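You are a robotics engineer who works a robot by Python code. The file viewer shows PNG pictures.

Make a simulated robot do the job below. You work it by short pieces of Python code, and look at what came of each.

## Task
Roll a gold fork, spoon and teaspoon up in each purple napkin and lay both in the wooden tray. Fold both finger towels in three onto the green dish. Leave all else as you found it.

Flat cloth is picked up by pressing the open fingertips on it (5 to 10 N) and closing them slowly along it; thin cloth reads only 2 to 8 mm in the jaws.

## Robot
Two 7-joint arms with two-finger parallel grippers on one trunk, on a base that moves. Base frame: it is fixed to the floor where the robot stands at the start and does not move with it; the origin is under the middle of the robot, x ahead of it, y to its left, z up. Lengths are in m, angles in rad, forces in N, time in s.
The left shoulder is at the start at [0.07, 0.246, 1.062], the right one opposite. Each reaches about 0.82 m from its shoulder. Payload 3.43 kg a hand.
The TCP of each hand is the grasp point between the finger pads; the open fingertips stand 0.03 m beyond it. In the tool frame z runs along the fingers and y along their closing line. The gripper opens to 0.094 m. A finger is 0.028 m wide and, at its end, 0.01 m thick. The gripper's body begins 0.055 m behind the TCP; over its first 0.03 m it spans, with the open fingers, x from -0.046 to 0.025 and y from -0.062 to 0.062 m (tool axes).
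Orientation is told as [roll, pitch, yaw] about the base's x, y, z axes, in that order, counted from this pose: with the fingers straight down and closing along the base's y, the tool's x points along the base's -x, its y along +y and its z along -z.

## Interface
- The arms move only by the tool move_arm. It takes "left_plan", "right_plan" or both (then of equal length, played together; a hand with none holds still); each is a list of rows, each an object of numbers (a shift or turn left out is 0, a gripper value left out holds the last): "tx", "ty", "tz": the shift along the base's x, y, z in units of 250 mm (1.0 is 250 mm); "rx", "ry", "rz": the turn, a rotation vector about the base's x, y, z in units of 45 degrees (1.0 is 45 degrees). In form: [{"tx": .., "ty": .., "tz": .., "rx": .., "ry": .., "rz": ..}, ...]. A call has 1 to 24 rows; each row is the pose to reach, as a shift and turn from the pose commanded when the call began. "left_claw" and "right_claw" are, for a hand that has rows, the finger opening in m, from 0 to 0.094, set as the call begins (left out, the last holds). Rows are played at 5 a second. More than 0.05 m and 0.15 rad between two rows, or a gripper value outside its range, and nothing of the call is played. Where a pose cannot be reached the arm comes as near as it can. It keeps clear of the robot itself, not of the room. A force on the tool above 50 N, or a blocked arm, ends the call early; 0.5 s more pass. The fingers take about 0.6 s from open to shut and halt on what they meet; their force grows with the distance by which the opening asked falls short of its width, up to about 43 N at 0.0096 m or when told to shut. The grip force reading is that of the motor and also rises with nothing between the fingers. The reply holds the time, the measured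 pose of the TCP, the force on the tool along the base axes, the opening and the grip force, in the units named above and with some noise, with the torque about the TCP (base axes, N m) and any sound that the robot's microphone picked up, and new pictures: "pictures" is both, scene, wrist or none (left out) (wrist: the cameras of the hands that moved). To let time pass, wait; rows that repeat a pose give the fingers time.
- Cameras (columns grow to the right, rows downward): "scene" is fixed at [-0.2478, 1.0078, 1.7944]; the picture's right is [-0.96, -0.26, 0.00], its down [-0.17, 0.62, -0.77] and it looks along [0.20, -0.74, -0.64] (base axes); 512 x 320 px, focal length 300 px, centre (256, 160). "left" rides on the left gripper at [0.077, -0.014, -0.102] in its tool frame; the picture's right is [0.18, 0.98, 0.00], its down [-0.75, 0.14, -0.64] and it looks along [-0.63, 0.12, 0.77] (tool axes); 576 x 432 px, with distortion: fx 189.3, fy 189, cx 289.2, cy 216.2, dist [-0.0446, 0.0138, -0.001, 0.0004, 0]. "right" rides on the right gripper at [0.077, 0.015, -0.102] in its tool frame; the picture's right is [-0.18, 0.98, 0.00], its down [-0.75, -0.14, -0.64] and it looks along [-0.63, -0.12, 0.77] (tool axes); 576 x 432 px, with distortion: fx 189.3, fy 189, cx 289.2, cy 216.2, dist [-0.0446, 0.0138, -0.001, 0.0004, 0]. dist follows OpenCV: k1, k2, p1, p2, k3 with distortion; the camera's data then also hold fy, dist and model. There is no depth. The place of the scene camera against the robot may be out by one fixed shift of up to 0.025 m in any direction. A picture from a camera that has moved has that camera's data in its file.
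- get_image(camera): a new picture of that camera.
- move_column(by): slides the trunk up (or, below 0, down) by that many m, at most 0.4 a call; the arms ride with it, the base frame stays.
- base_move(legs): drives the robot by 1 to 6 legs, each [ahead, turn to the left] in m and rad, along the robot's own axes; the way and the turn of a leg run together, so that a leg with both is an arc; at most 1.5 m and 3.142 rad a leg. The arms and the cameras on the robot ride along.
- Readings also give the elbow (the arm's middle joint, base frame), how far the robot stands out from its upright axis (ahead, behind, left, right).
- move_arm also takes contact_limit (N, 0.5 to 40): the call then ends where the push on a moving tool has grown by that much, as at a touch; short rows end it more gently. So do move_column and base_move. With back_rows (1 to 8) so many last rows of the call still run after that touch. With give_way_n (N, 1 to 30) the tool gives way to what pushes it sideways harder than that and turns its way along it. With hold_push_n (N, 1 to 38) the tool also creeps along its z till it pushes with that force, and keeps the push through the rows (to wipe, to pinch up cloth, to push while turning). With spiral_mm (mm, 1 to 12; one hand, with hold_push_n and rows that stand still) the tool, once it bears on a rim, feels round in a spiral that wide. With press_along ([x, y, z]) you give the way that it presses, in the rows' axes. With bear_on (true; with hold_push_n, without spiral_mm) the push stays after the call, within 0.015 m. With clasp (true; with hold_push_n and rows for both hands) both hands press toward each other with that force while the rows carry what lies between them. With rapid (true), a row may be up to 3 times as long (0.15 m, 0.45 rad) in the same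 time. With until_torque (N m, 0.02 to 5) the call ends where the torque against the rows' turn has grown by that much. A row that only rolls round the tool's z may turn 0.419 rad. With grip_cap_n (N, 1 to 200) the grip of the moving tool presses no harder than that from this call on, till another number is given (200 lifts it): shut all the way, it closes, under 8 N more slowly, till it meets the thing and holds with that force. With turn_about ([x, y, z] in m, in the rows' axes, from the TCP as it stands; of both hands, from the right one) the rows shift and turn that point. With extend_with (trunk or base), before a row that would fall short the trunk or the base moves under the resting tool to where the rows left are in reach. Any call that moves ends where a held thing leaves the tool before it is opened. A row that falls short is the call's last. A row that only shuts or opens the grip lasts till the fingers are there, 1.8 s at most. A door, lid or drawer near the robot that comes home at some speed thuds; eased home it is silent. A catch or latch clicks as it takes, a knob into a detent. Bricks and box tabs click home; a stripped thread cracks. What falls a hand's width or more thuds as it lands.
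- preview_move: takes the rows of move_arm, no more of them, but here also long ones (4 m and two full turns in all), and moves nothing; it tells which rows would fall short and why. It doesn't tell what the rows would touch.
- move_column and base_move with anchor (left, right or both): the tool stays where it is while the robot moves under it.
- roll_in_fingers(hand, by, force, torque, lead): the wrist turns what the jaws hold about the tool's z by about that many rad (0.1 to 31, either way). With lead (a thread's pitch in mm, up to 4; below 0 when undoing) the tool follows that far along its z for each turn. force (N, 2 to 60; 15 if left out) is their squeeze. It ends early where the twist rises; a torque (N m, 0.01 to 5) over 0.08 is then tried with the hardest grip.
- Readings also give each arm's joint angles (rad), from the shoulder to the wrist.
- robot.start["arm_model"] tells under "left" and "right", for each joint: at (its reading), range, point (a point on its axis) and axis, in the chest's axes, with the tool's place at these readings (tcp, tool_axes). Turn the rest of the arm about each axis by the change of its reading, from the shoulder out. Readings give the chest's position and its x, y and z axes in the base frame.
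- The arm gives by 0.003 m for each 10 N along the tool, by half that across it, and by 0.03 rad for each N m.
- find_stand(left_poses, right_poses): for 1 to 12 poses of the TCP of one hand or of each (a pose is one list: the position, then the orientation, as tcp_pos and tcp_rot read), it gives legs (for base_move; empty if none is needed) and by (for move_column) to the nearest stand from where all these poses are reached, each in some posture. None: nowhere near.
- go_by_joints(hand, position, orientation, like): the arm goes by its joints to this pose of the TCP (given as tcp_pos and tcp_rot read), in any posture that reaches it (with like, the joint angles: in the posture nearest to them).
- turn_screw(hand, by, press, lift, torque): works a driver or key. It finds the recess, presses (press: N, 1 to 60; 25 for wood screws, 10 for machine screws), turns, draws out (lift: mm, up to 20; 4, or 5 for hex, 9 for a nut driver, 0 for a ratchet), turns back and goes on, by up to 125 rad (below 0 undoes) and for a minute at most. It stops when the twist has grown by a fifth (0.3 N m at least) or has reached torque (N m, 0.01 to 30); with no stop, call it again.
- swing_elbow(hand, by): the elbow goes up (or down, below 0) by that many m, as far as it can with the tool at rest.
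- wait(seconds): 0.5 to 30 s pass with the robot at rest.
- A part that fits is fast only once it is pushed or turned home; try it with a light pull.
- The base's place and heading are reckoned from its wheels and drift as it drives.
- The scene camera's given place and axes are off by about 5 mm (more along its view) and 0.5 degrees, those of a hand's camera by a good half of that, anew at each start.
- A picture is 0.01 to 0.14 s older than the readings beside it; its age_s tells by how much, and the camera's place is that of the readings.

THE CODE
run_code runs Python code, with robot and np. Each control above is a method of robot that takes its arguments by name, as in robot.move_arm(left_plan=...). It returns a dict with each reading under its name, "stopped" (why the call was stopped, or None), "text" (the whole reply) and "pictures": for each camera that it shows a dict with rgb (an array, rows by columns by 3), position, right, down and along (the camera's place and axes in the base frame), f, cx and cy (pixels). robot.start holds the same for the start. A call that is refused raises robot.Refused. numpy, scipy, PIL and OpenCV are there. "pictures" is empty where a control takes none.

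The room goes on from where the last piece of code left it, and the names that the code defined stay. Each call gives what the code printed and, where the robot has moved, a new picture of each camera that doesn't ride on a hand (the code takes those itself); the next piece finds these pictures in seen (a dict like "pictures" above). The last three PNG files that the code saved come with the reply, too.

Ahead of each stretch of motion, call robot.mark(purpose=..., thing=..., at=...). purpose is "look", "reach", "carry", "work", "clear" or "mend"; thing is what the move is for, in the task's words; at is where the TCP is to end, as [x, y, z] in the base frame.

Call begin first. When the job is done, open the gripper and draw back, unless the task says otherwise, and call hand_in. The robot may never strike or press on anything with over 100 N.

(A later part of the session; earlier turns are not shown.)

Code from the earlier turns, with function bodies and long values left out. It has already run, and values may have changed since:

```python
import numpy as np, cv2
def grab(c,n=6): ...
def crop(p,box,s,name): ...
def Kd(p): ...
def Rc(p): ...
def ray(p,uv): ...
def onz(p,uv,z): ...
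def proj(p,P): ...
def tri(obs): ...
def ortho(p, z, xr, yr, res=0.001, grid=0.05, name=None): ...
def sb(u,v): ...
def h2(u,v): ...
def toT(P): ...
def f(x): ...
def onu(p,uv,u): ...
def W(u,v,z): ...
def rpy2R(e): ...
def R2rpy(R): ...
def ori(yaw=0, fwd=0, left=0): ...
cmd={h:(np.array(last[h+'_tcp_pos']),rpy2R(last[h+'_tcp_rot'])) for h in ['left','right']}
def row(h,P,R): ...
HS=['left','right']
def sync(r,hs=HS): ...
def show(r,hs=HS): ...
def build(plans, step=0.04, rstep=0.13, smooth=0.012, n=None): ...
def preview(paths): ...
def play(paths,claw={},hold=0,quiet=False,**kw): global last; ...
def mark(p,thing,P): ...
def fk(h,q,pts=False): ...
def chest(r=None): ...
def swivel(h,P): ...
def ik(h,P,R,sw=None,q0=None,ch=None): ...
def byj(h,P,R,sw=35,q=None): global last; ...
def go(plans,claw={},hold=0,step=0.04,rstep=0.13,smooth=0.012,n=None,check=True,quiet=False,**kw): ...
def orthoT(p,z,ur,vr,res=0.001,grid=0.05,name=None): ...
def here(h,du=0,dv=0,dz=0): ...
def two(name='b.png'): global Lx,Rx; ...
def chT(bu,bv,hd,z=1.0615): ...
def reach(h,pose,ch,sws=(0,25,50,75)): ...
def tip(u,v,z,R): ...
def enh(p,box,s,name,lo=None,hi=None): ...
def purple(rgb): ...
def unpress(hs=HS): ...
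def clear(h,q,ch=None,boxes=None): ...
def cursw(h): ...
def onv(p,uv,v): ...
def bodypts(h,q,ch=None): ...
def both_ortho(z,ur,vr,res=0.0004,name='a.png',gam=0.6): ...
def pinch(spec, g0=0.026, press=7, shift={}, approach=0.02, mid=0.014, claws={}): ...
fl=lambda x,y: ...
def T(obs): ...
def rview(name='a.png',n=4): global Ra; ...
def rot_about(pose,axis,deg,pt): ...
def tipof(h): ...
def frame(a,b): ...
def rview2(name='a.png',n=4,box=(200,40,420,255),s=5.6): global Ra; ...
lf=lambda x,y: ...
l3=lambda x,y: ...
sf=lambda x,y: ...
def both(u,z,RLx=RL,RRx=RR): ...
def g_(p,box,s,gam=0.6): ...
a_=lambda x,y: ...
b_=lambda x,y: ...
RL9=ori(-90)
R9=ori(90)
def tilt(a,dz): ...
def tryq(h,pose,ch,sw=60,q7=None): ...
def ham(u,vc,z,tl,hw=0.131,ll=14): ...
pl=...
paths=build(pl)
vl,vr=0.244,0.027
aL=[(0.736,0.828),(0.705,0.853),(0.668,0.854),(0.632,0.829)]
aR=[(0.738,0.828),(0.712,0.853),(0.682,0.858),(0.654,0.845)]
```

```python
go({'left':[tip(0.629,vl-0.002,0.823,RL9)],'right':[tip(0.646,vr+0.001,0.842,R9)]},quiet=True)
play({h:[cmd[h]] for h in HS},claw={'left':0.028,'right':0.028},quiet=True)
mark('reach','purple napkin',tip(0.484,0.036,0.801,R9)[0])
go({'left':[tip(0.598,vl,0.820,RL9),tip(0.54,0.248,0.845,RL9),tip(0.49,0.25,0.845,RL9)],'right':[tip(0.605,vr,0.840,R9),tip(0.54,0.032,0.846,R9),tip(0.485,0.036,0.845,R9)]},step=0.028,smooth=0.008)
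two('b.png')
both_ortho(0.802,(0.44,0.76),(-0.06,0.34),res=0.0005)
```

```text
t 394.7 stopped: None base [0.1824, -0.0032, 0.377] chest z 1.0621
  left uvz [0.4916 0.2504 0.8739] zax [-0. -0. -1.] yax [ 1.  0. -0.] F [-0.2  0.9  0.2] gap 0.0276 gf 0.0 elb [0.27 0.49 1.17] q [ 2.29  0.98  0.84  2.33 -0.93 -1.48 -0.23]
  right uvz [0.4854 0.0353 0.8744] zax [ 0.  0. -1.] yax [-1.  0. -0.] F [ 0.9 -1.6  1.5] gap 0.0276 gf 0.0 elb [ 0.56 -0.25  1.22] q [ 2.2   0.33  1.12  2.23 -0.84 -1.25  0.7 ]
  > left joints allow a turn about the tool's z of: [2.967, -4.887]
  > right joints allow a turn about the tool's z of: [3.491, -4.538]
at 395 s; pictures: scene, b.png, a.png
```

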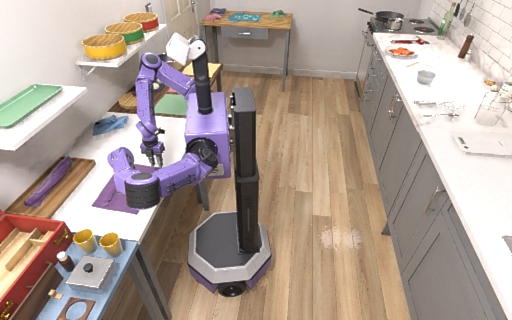

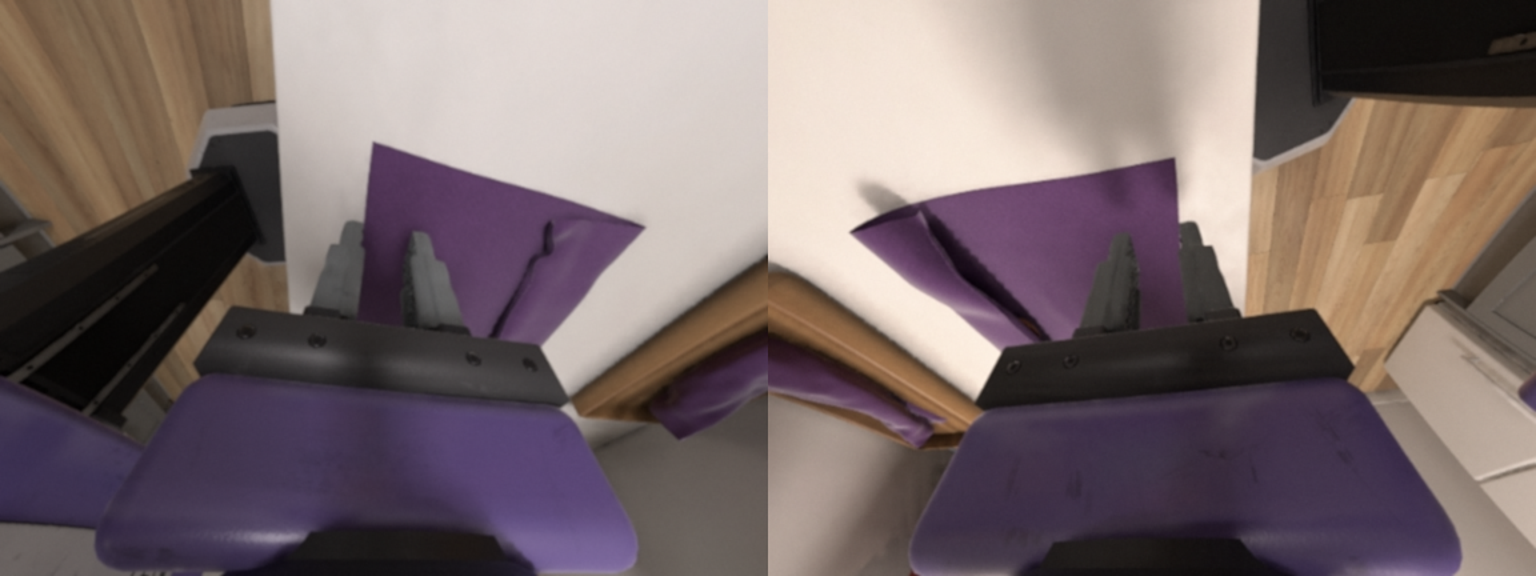

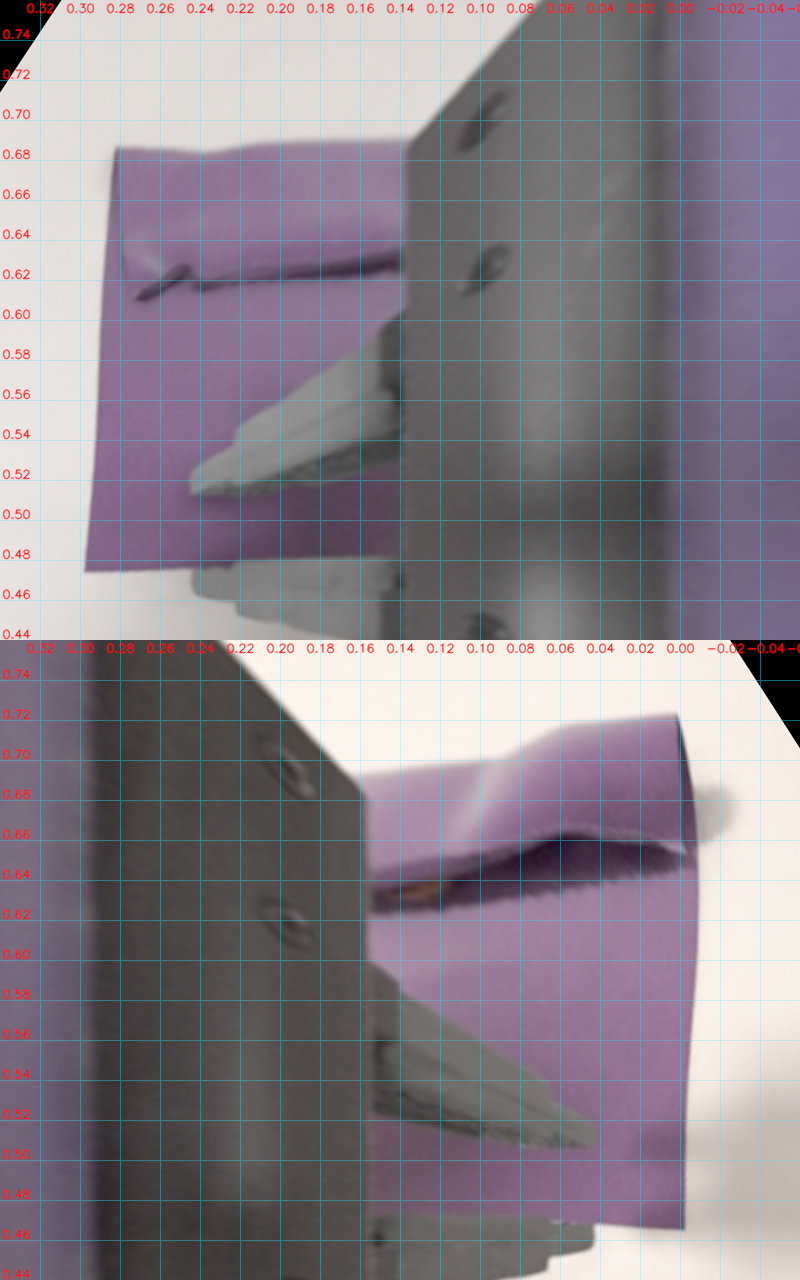

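```python
vl,vr=0.252,0.038
r=pinch({'left':(0.4865,vl,RL9),'right':(0.478,vr,R9)},g0=0.028)
two('b.png')
```

```text
t 402.8 stopped: None base [0.1824, -0.0032, 0.377] chest z 1.0631
  left uvz [0.4874 0.2522 0.8309] zax [ 0.  0. -1.] yax [1. 0. 0.] F [-0.8  1.3  7. ] gap 0.0021 gf 16.8 elb [0.29 0.49 1.15] q [ 2.2   0.96  0.78  2.33 -1.1  -1.36 -0.23]
  right uvz [0.4781 0.0374 0.8309] zax [ 0.  0. -1.] yax [-1.  0. -0.] F [ 1.9 -1.3  6.3] gap 0.0018 gf 43.2 elb [ 0.57 -0.23  1.2 ] q [ 2.12  0.25  1.04  2.22 -1.   -1.15  0.75]
  > left joints allow a turn about the tool's z of: [2.793, -4.887]
  > right joints allow a turn about the tool's z of: [3.142, -4.189]
at 403 s; pictures: scene, b.png
```

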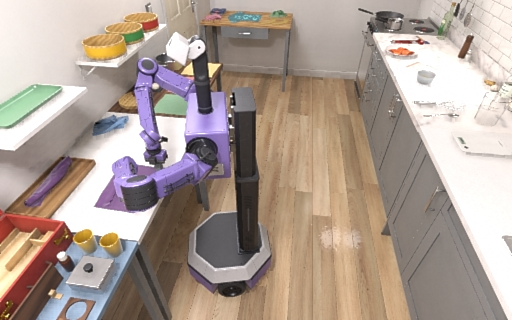

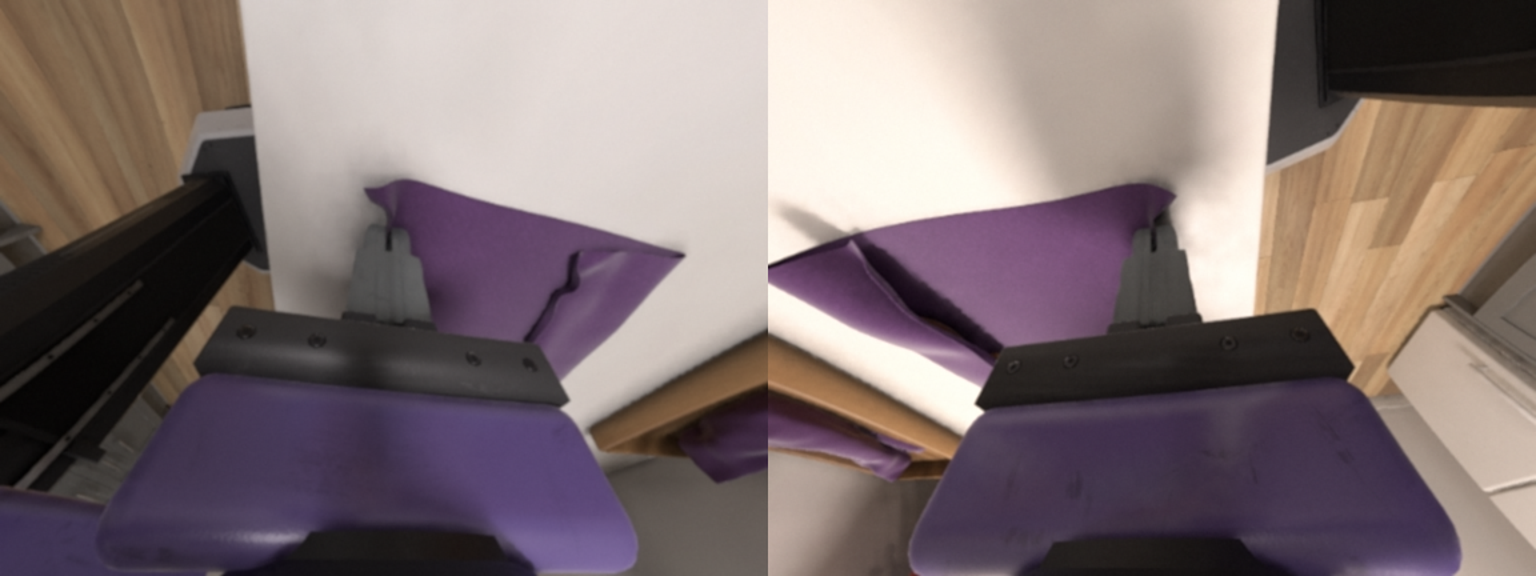

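```python
aL=[(0.49,0.812),(0.512,0.862),(0.575,0.908),(0.645,0.906),(0.702,0.868),(0.724,0.812)]
aR=[(0.482,0.812),(0.506,0.865),(0.573,0.914),(0.647,0.912),(0.706,0.873),(0.730,0.816)]
dv=np.linspace(0,-0.010,6)
mark('work','purple napkin',tip(0.73,vr-0.01,0.816,R9)[0])
go({'left':[tip(u,vl+d,z,RL9) for (u,z),d in zip(aL,dv)],'right':[tip(u,vr+d,z,R9) for (u,z),d in zip(aR,dv)]},step=0.022,smooth=0.008)
two('b.png')
both_ortho(0.808,(0.56,0.80),(-0.06,0.34),res=0.0004)
```

```text
t 406.7 stopped: None base [0.1824, -0.0032, 0.377] chest z 1.0616
  left uvz [0.724  0.2422 0.8421] zax [-0.01 -0.   -1.  ] yax [ 1. -0. -0.] F [-0.5  1.3  0.4] gap 0.0021 gf 16.5 elb [0.43 0.37 1.13] q [ 1.88  0.36  0.99  1.28 -0.71 -1.46 -0.65]
  right uvz [0.7305 0.0277 0.8462] zax [-0. -0. -1.] yax [-1.  0.  0.] F [ 0.3 -0.9  1.4] gap 0.0018 gf 43.4 elb [ 0.59 -0.26  1.14] q [ 1.91  0.38  1.05  1.49 -0.79 -1.46  0.07]
  > left joints allow a turn about the tool's z of: [2.618, -4.363]
  > right joints allow a turn about the tool's z of: [3.665, -3.316]
at 407 s; pictures: scene, b.png, a.png
```

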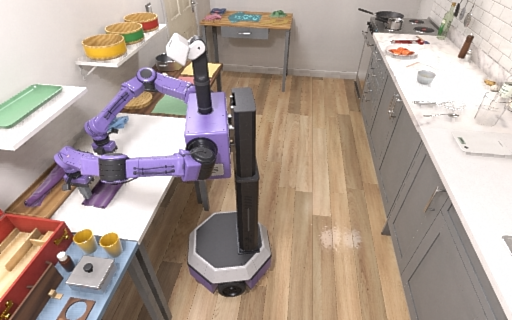

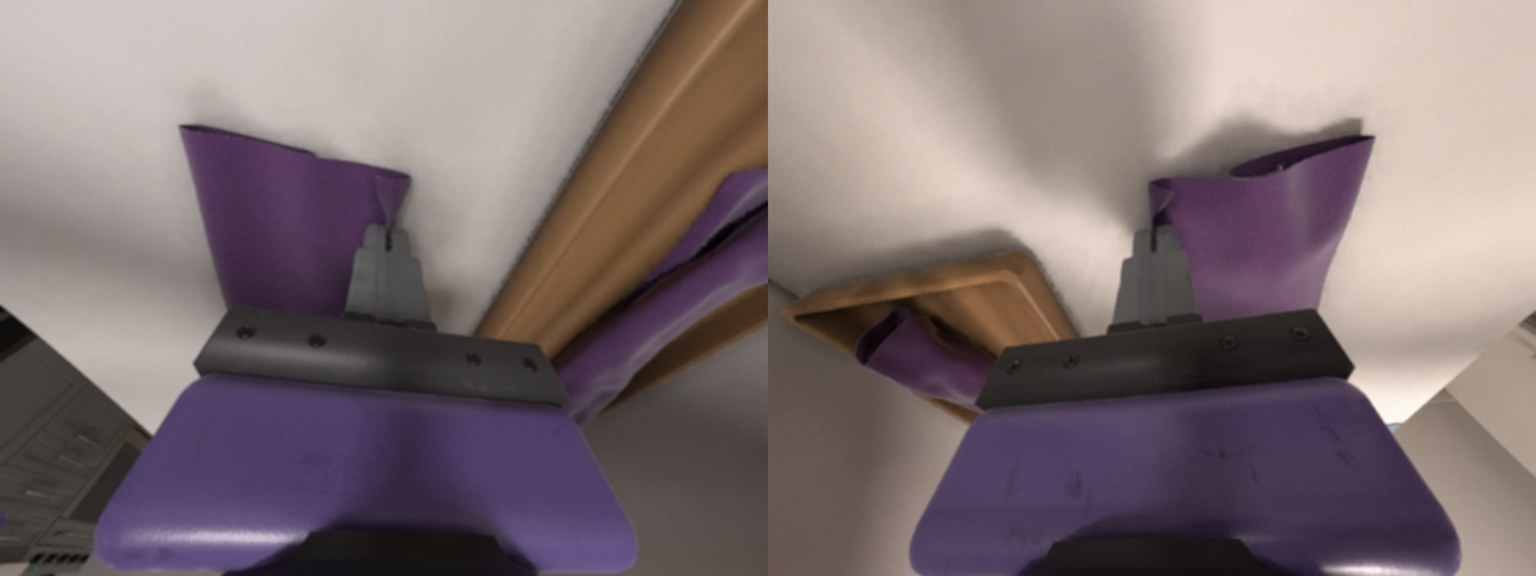

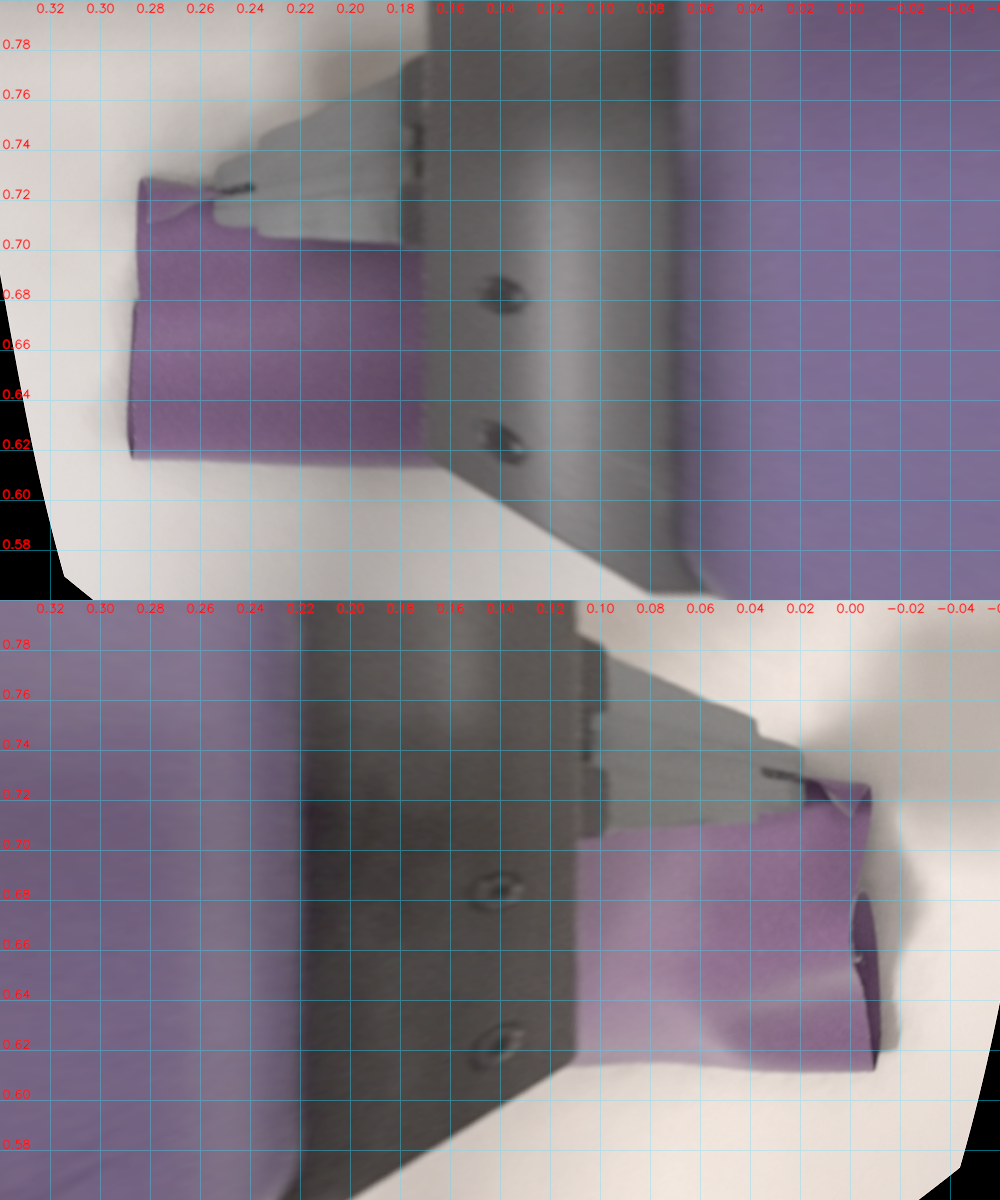

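```python
vl,vr=0.242,0.028
go({'left':[tip(0.729,vl,0.809,RL9)],'right':[tip(0.742,vr,0.811,R9)]},step=0.012,quiet=True)
play({h:[cmd[h]] for h in HS},claw={'left':0.028,'right':0.028},quiet=True)
go({'left':[tip(0.757,vl,0.808,RL9),tip(0.75,vl+0.005,0.845,RL9)],'right':[tip(0.77,vr,0.809,R9),tip(0.76,vr-0.005,0.85,R9)]},step=0.025,smooth=0.008,quiet=True)
mark('reach','purple napkin',tip(0.658,0.004,0.803,R9)[0])
go({'left':[tip(0.657,0.272,0.85,RL9)],'right':[tip(0.66,0.004,0.855,R9)]},claw={'left':0.09,'right':0.092},step=0.03)
two('b.png')
both_ortho(0.81,(0.56,0.80),(-0.06,0.34),res=0.0004)
```

```text
t 411.2 stopped: None base [0.1824, -0.0032, 0.377] chest z 1.0613
  left uvz [0.6576 0.2718 0.8802] zax [-0.  0. -1.] yax [ 1. -0. -0.] F [-0.1  1.1  0. ] gap 0.0896 gf 0.0 elb [0.37 0.43 1.17] q [ 2.07  0.6   0.95  1.64 -0.74 -1.48 -0.56]
  right uvz [0.661  0.0037 0.8857] zax [ 0.  0. -1.] yax [-1.  0.  0.] F [ 0.9 -1.   1.1] gap 0.092 gf 0.1 elb [ 0.58 -0.3   1.18] q [ 2.08  0.52  1.04  1.83 -0.77 -1.46  0.24]
  > left joints allow a turn about the tool's z of: [3.142, -4.538]
  > right joints allow a turn about the tool's z of: [3.84, -4.014]
at 411 s; pictures: scene, b.png, a.png
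```

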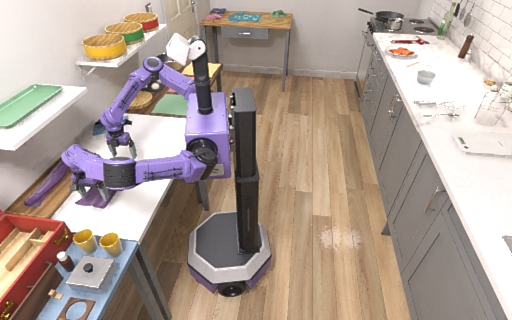

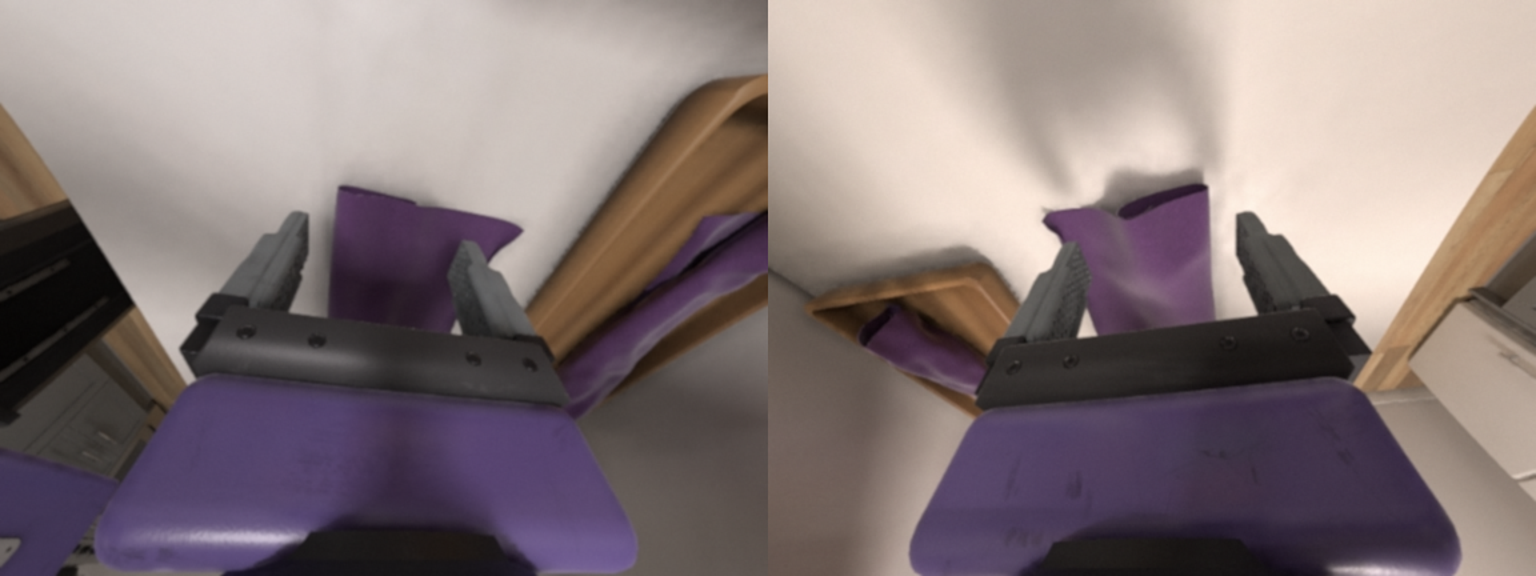

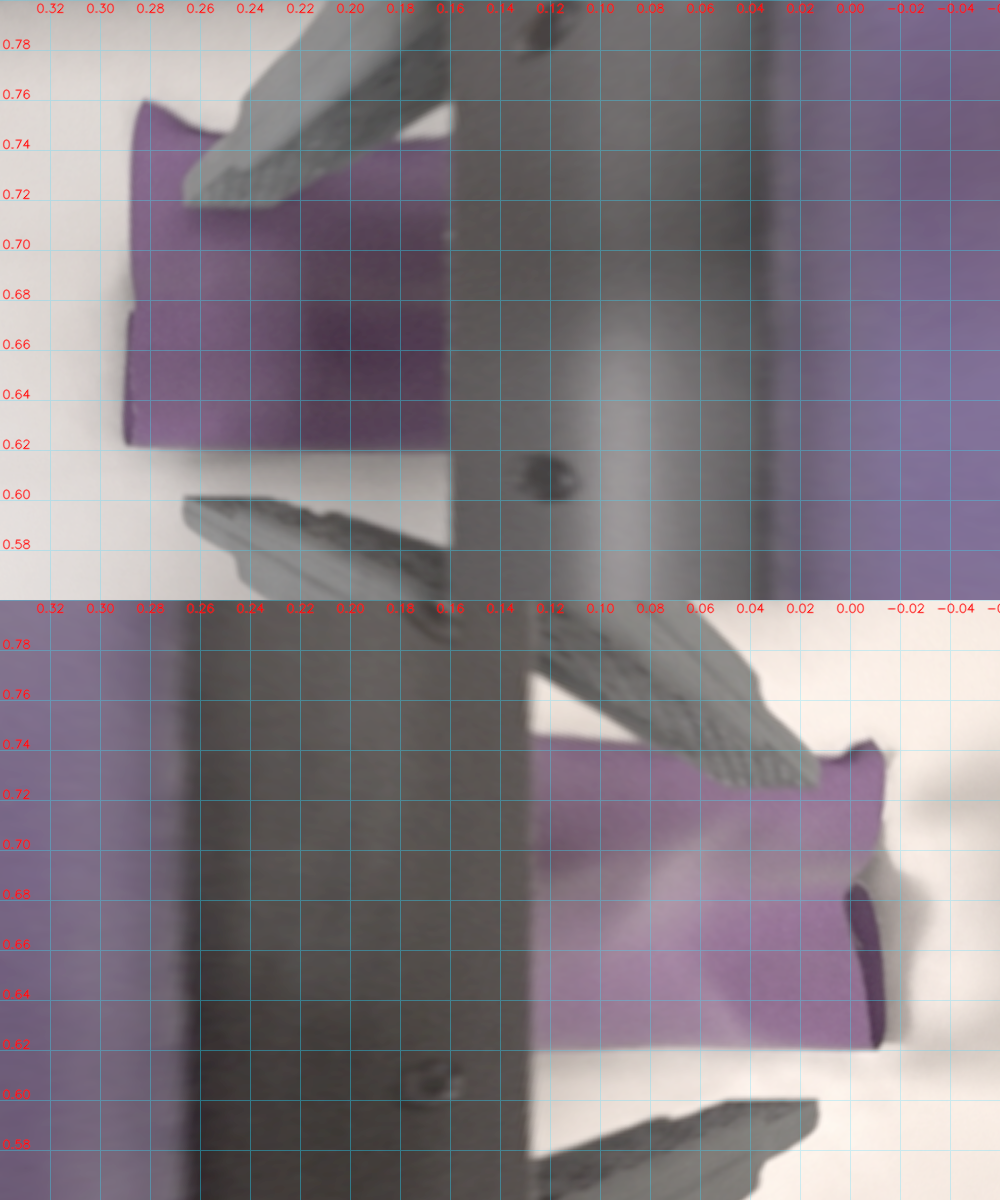

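```python
gL=tip(0.661,0.273,0.8028,RL9);gR=tip(0.661,0.003,0.8033,R9)
go({'left':[tip(0.661,0.273,0.83,RL9),gL],'right':[tip(0.661,0.003,0.835,R9),gR]},claw={'left':0.094,'right':0.094},step=0.018,quiet=True)
for g in (0.055,0.022):
    play({h:[cmd[h]] for h in HS},claw={'left':g,'right':g},quiet=True)
r=play({h:[cmd[h]] for h in HS},claw={'left':0.0,'right':0.0},hold=1)
assert min(r['left_finger_gap'],r['right_finger_gap'])>0.002
two('b.png')
```

```text
t 424.2 stopped: None base [0.1824, -0.0032, 0.377] chest z 1.0627
  left uvz [0.661  0.2734 0.8338] zax [-0.01 -0.   -1.  ] yax [ 1. -0. -0.] F [-0.9  1.   1.9] gap 0.0053 gf 43.4 elb [0.39 0.43 1.14] q [ 1.96  0.59  0.94  1.61 -0.83 -1.39 -0.59]
  right uvz [0.6614 0.0028 0.8344] zax [-0. -0. -1.] yax [-1.  0.  0.] F [ 0.4 -1.5  2. ] gap 0.007 gf 21.5 elb [ 0.59 -0.3   1.15] q [ 1.98  0.5   1.01  1.82 -0.9  -1.36  0.24]
  > left joints allow a turn about the tool's z of: [2.618, -4.538]
  > right joints allow a turn about the tool's z of: [3.665, -3.491]
at 424 s; pictures: scene, b.png
```

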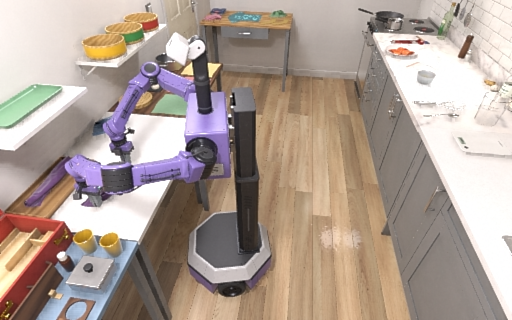

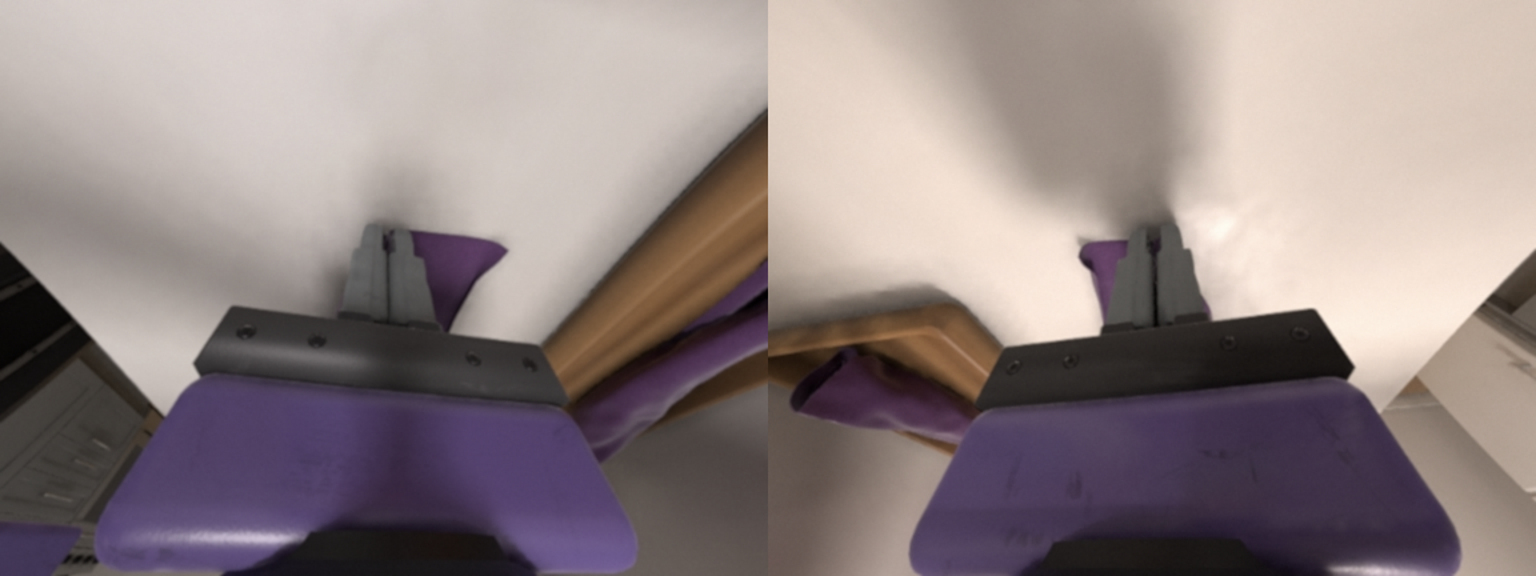

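```python
hw=0.135
def ham(u,vc,z,tl,ll=14): return tip(u,vc+hw,z,ori(-90,tl,ll)),tip(u,vc-hw,z,ori(90,tl,0))
wps=[ham(0.665,0.138,0.845,3,2),ham(0.72,0.165,0.882,18,8),ham(0.80,0.196,0.886,30),ham(0.858,0.197,0.884,32)]
wp2=[ham(0.872,0.197,0.862,32),ham(0.884,0.197,0.84,30),ham(0.886,0.197,0.822,28)]
ch=chest()
for w in wps[1:]+wp2:
    print(tryq('left',w[0],ch,sw=cursw('left'),q7=0));print(tryq('right',w[1],ch,sw=cursw('right')-5,q7=0))
pl={'left':[w[0] for w in wps],'right':[w[1] for w in wps]}
print(preview(build(pl,step=0.025)))
```

```text
l q=[ 2.1   0.62  0.96  1.66 -1.11 -1.3  -0.52] e=0.000 sw=61 elb=[0.37 0.43 1.18] {}
r q=[ 2.13  0.42  1.03  1.79 -1.04 -1.39  0.35] e=0.000 sw=57 elb=[ 0.57 -0.28  1.2 ] {}
l q=[ 2.    0.54  0.98  1.46 -1.38 -1.13 -0.6 ] e=0.000 sw=61 elb=[0.39 0.41 1.16] {}
r q=[ 2.03  0.3   1.04  1.56 -1.27 -1.35  0.34] e=0.000 sw=57 elb=[ 0.58 -0.24  1.18] {}
l q=[ 1.88  0.39  1.03  1.15 -1.34 -1.07 -0.76] e=0.000 sw=61 elb=[0.43 0.38 1.13] {'shelf': (0.039, 'wrist')}
r q=[ 1.96  0.24  1.02  1.33 -1.29 -1.29  0.18] e=0.000 sw=57 elb=[ 0.59 -0.22  1.16] {'shelf': (0.034, 'wrist')}
l q=[ 1.82  0.34  1.03  1.05 -1.34 -1.04 -0.8 ] e=0.000 sw=61 elb=[0.44 0.37 1.12] {'shelf': (0.057, 'wrist'), 'redbox': (0.052, 'cam')}
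r q=[ 1.91  0.22  1.01  1.26 -1.32 -1.24  0.14] e=0.000 sw=57 elb=[ 0.59 -0.22  1.14] {'shelf': (0.051, 'fore')}
l q=[ 1.74  0.26  1.04  0.89 -1.29 -1.05 -0.88] e=0.000 sw=61 elb=[0.45 0.35 1.1 ] {'redbox': (0.036, 'cam')}
r q=[ 1.85  0.19  1.    1.16 -1.29 -1.21  0.06] e=0.000 sw=57 elb=[ 0.6  -0.21  1.13] {'shelf': (0.059, 'fore')}
l q=[ 1.69  0.21  1.04  0.79 -1.25 -1.07 -0.92] e=0.000 sw=61 elb=[0.46 0.33 1.08] {'redbox': (0.024, 'cam'), 'lid': (0.059, 'cam')}
r q=[ 1.81  0.17  0.99  1.1  -1.25 -1.2   0.01] e=0.000 sw=57 elb=[ 0.6  -0.2   1.12] {}
every row is in reach
at 424 s; pictures: scene
```

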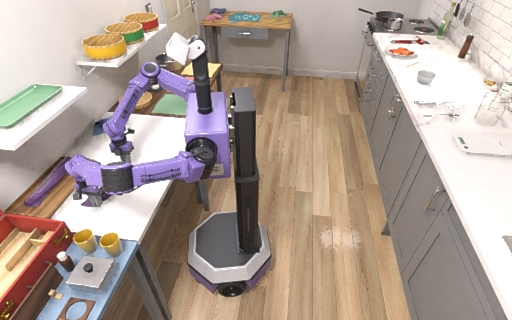

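```python
mark('carry','purple napkin',wp2[-1][1][0])
go(pl,step=0.025)
two('b.png')
both_ortho(0.815,(0.76,1.02),(-0.02,0.42),res=0.0004)
S=grab('scene',8);crop(S,(0,130,130,240),8,'c.png')
```

```text
t 426.9 stopped: None base [0.1823, -0.0032, 0.377] chest z 1.0623
  left uvz [0.8416 0.3259 0.9092] zax [ 0.52  0.21 -0.83] yax [ 0.85 -0.13  0.51] F [-1.1  0.1 -1.2] gap 0.0038 gf 43.0 elb [0.43 0.38 1.14] q [ 1.89  0.38  1.02  1.15 -1.32 -1.08 -0.76]
  right uvz [0.8424 0.062  0.9105] zax [ 0.53 -0.   -0.85] yax [-0.85 -0.   -0.53] F [ 0.9 -0.5 -0.4] gap 0.007 gf 21.2 elb [ 0.59 -0.22  1.16] q [ 1.96  0.24  1.02  1.32 -1.28 -1.3   0.17]
  > left joints allow a turn about the tool's z of: [2.269, -4.712]
  > right joints allow a turn about the tool's z of: [3.316, -3.142]
at 429 s; pictures: scene, b.png, a.png, c.png
```

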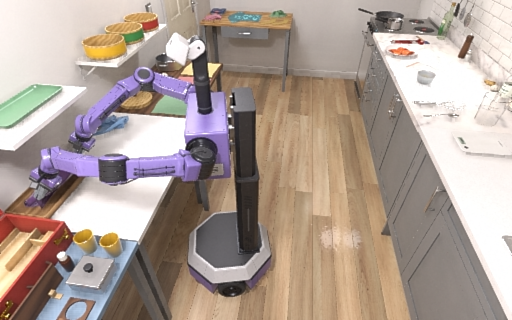

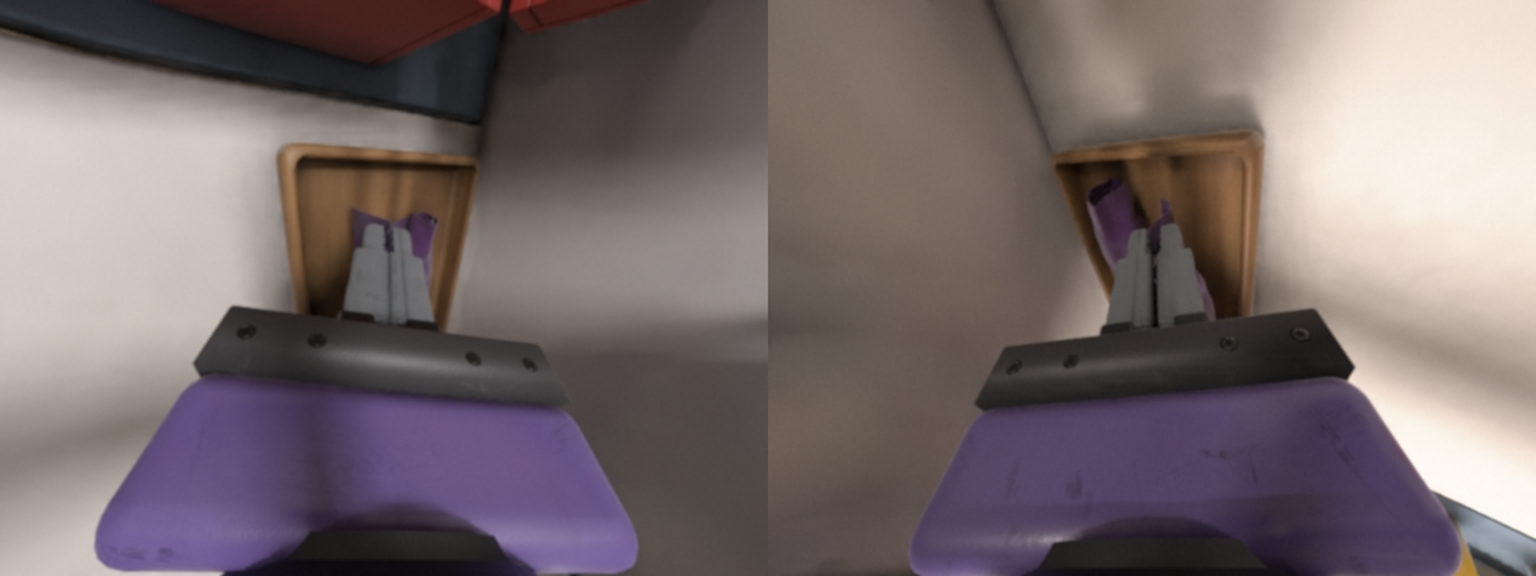

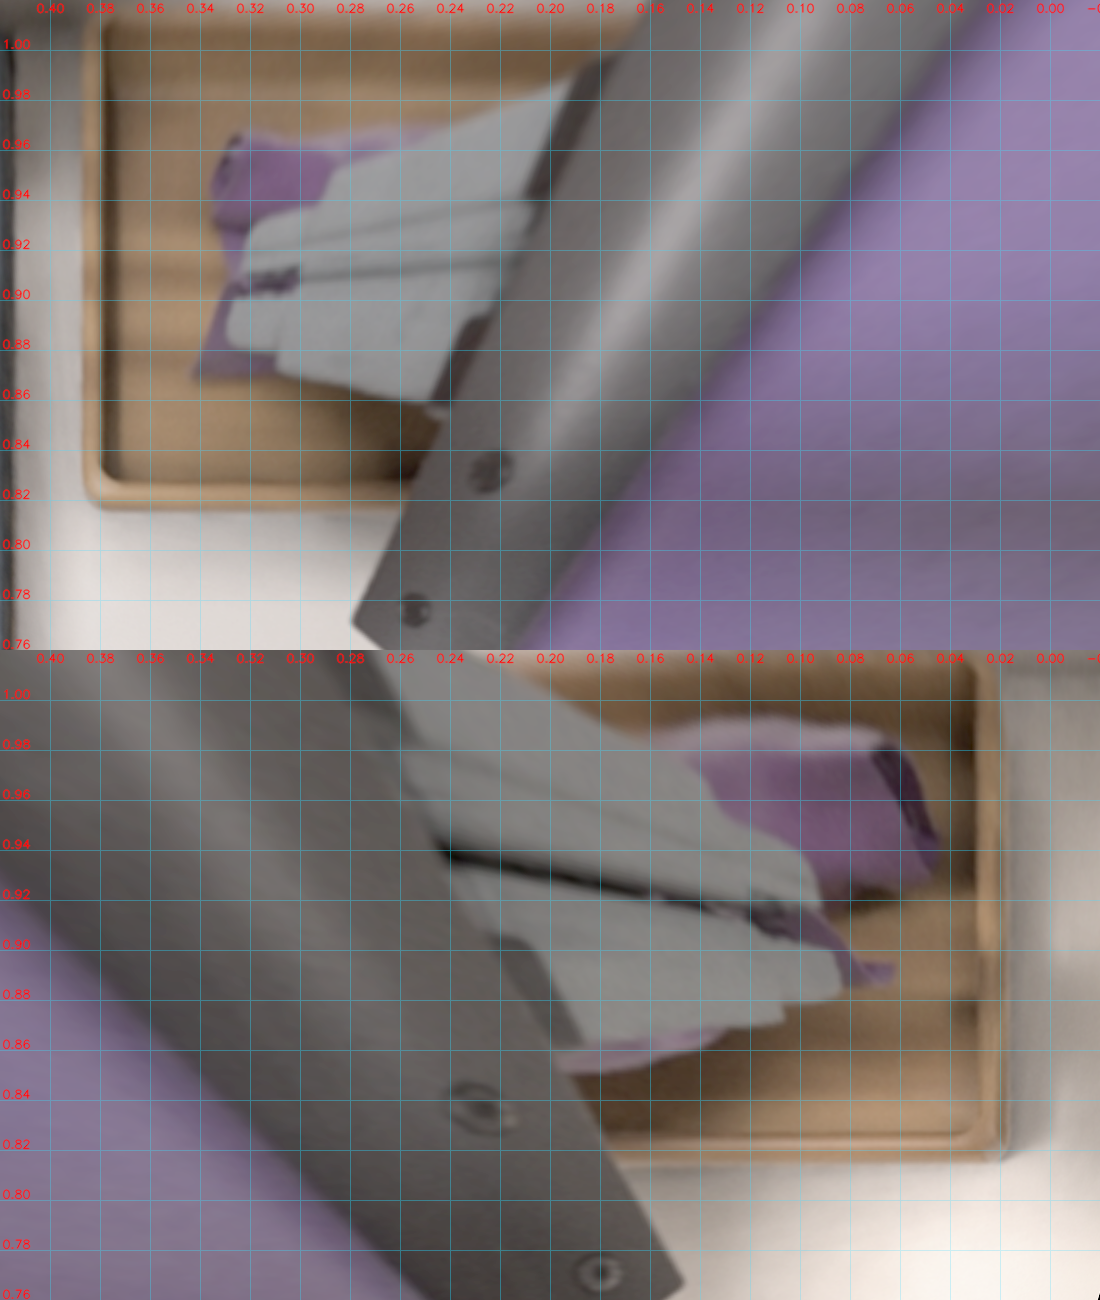

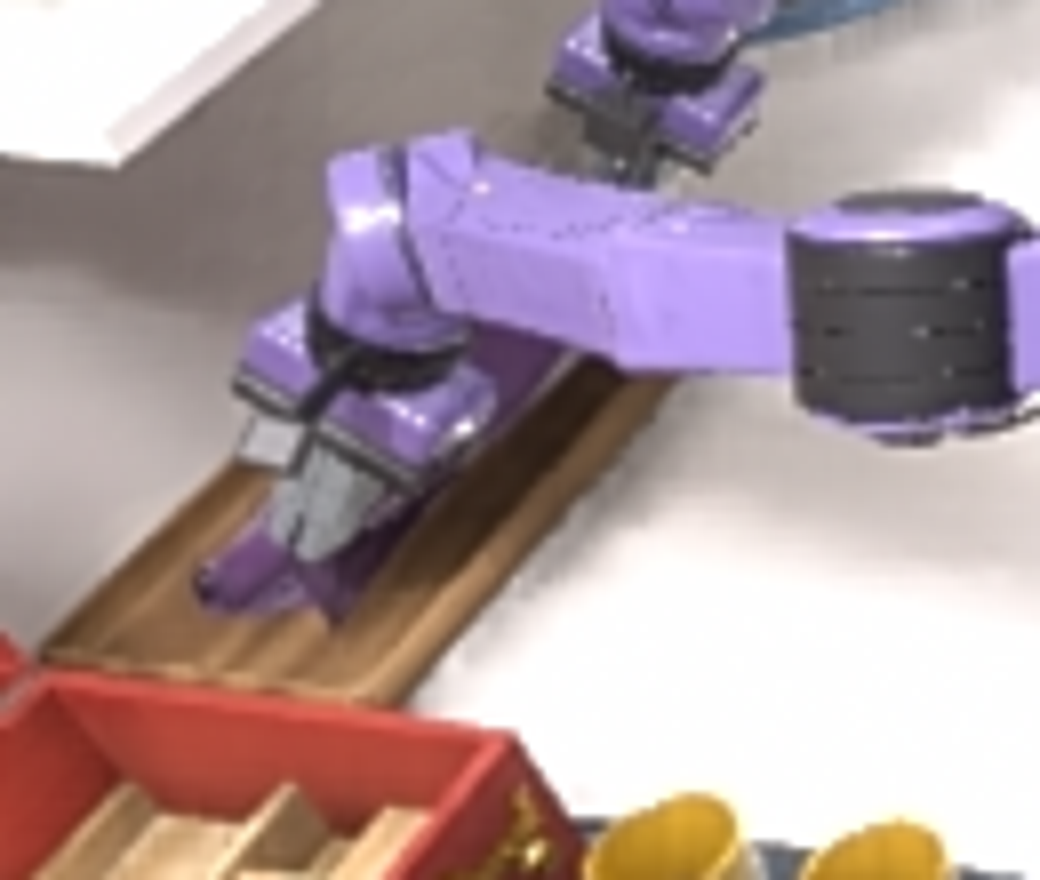

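```python
wp2=[ham(0.857,0.197,0.868,32),ham(0.874,0.197,0.843,30),ham(0.886,0.197,0.822,28)]
go({'left':[w[0] for w in wp2],'right':[w[1] for w in wp2]},step=0.014,smooth=0.006)
two('b.png')
both_ortho(0.81,(0.76,1.02),(-0.02,0.42),res=0.0004)
S=grab('scene',8);crop(S,(0,130,130,240),8,'c.png')
```

```text
t 430.9 stopped: None base [0.1823, -0.0032, 0.377] chest z 1.0631
  left uvz [0.8715 0.3255 0.8482] zax [ 0.47  0.22 -0.86] yax [ 0.88 -0.11  0.46] F [-0.3  1.5 -0.9] gap 0.0038 gf 43.1 elb [0.46 0.33 1.08] q [ 1.7   0.21  1.03  0.79 -1.24 -1.06 -0.92]
  right uvz [0.8715 0.0623 0.8491] zax [ 0.47 -0.   -0.88] yax [-0.88 -0.   -0.47] F [ 0.5 -1.1  0.7] gap 0.007 gf 20.9 elb [ 0.6  -0.2   1.11] q [ 1.79  0.18  1.04  1.09 -1.28 -1.23  0.02]
  > left joints allow a turn about the tool's z of: [2.094, -4.014]
  > right joints allow a turn about the tool's z of: [3.491, -2.967]
at 431 s; pictures: scene, b.png, a.png, c.png
```

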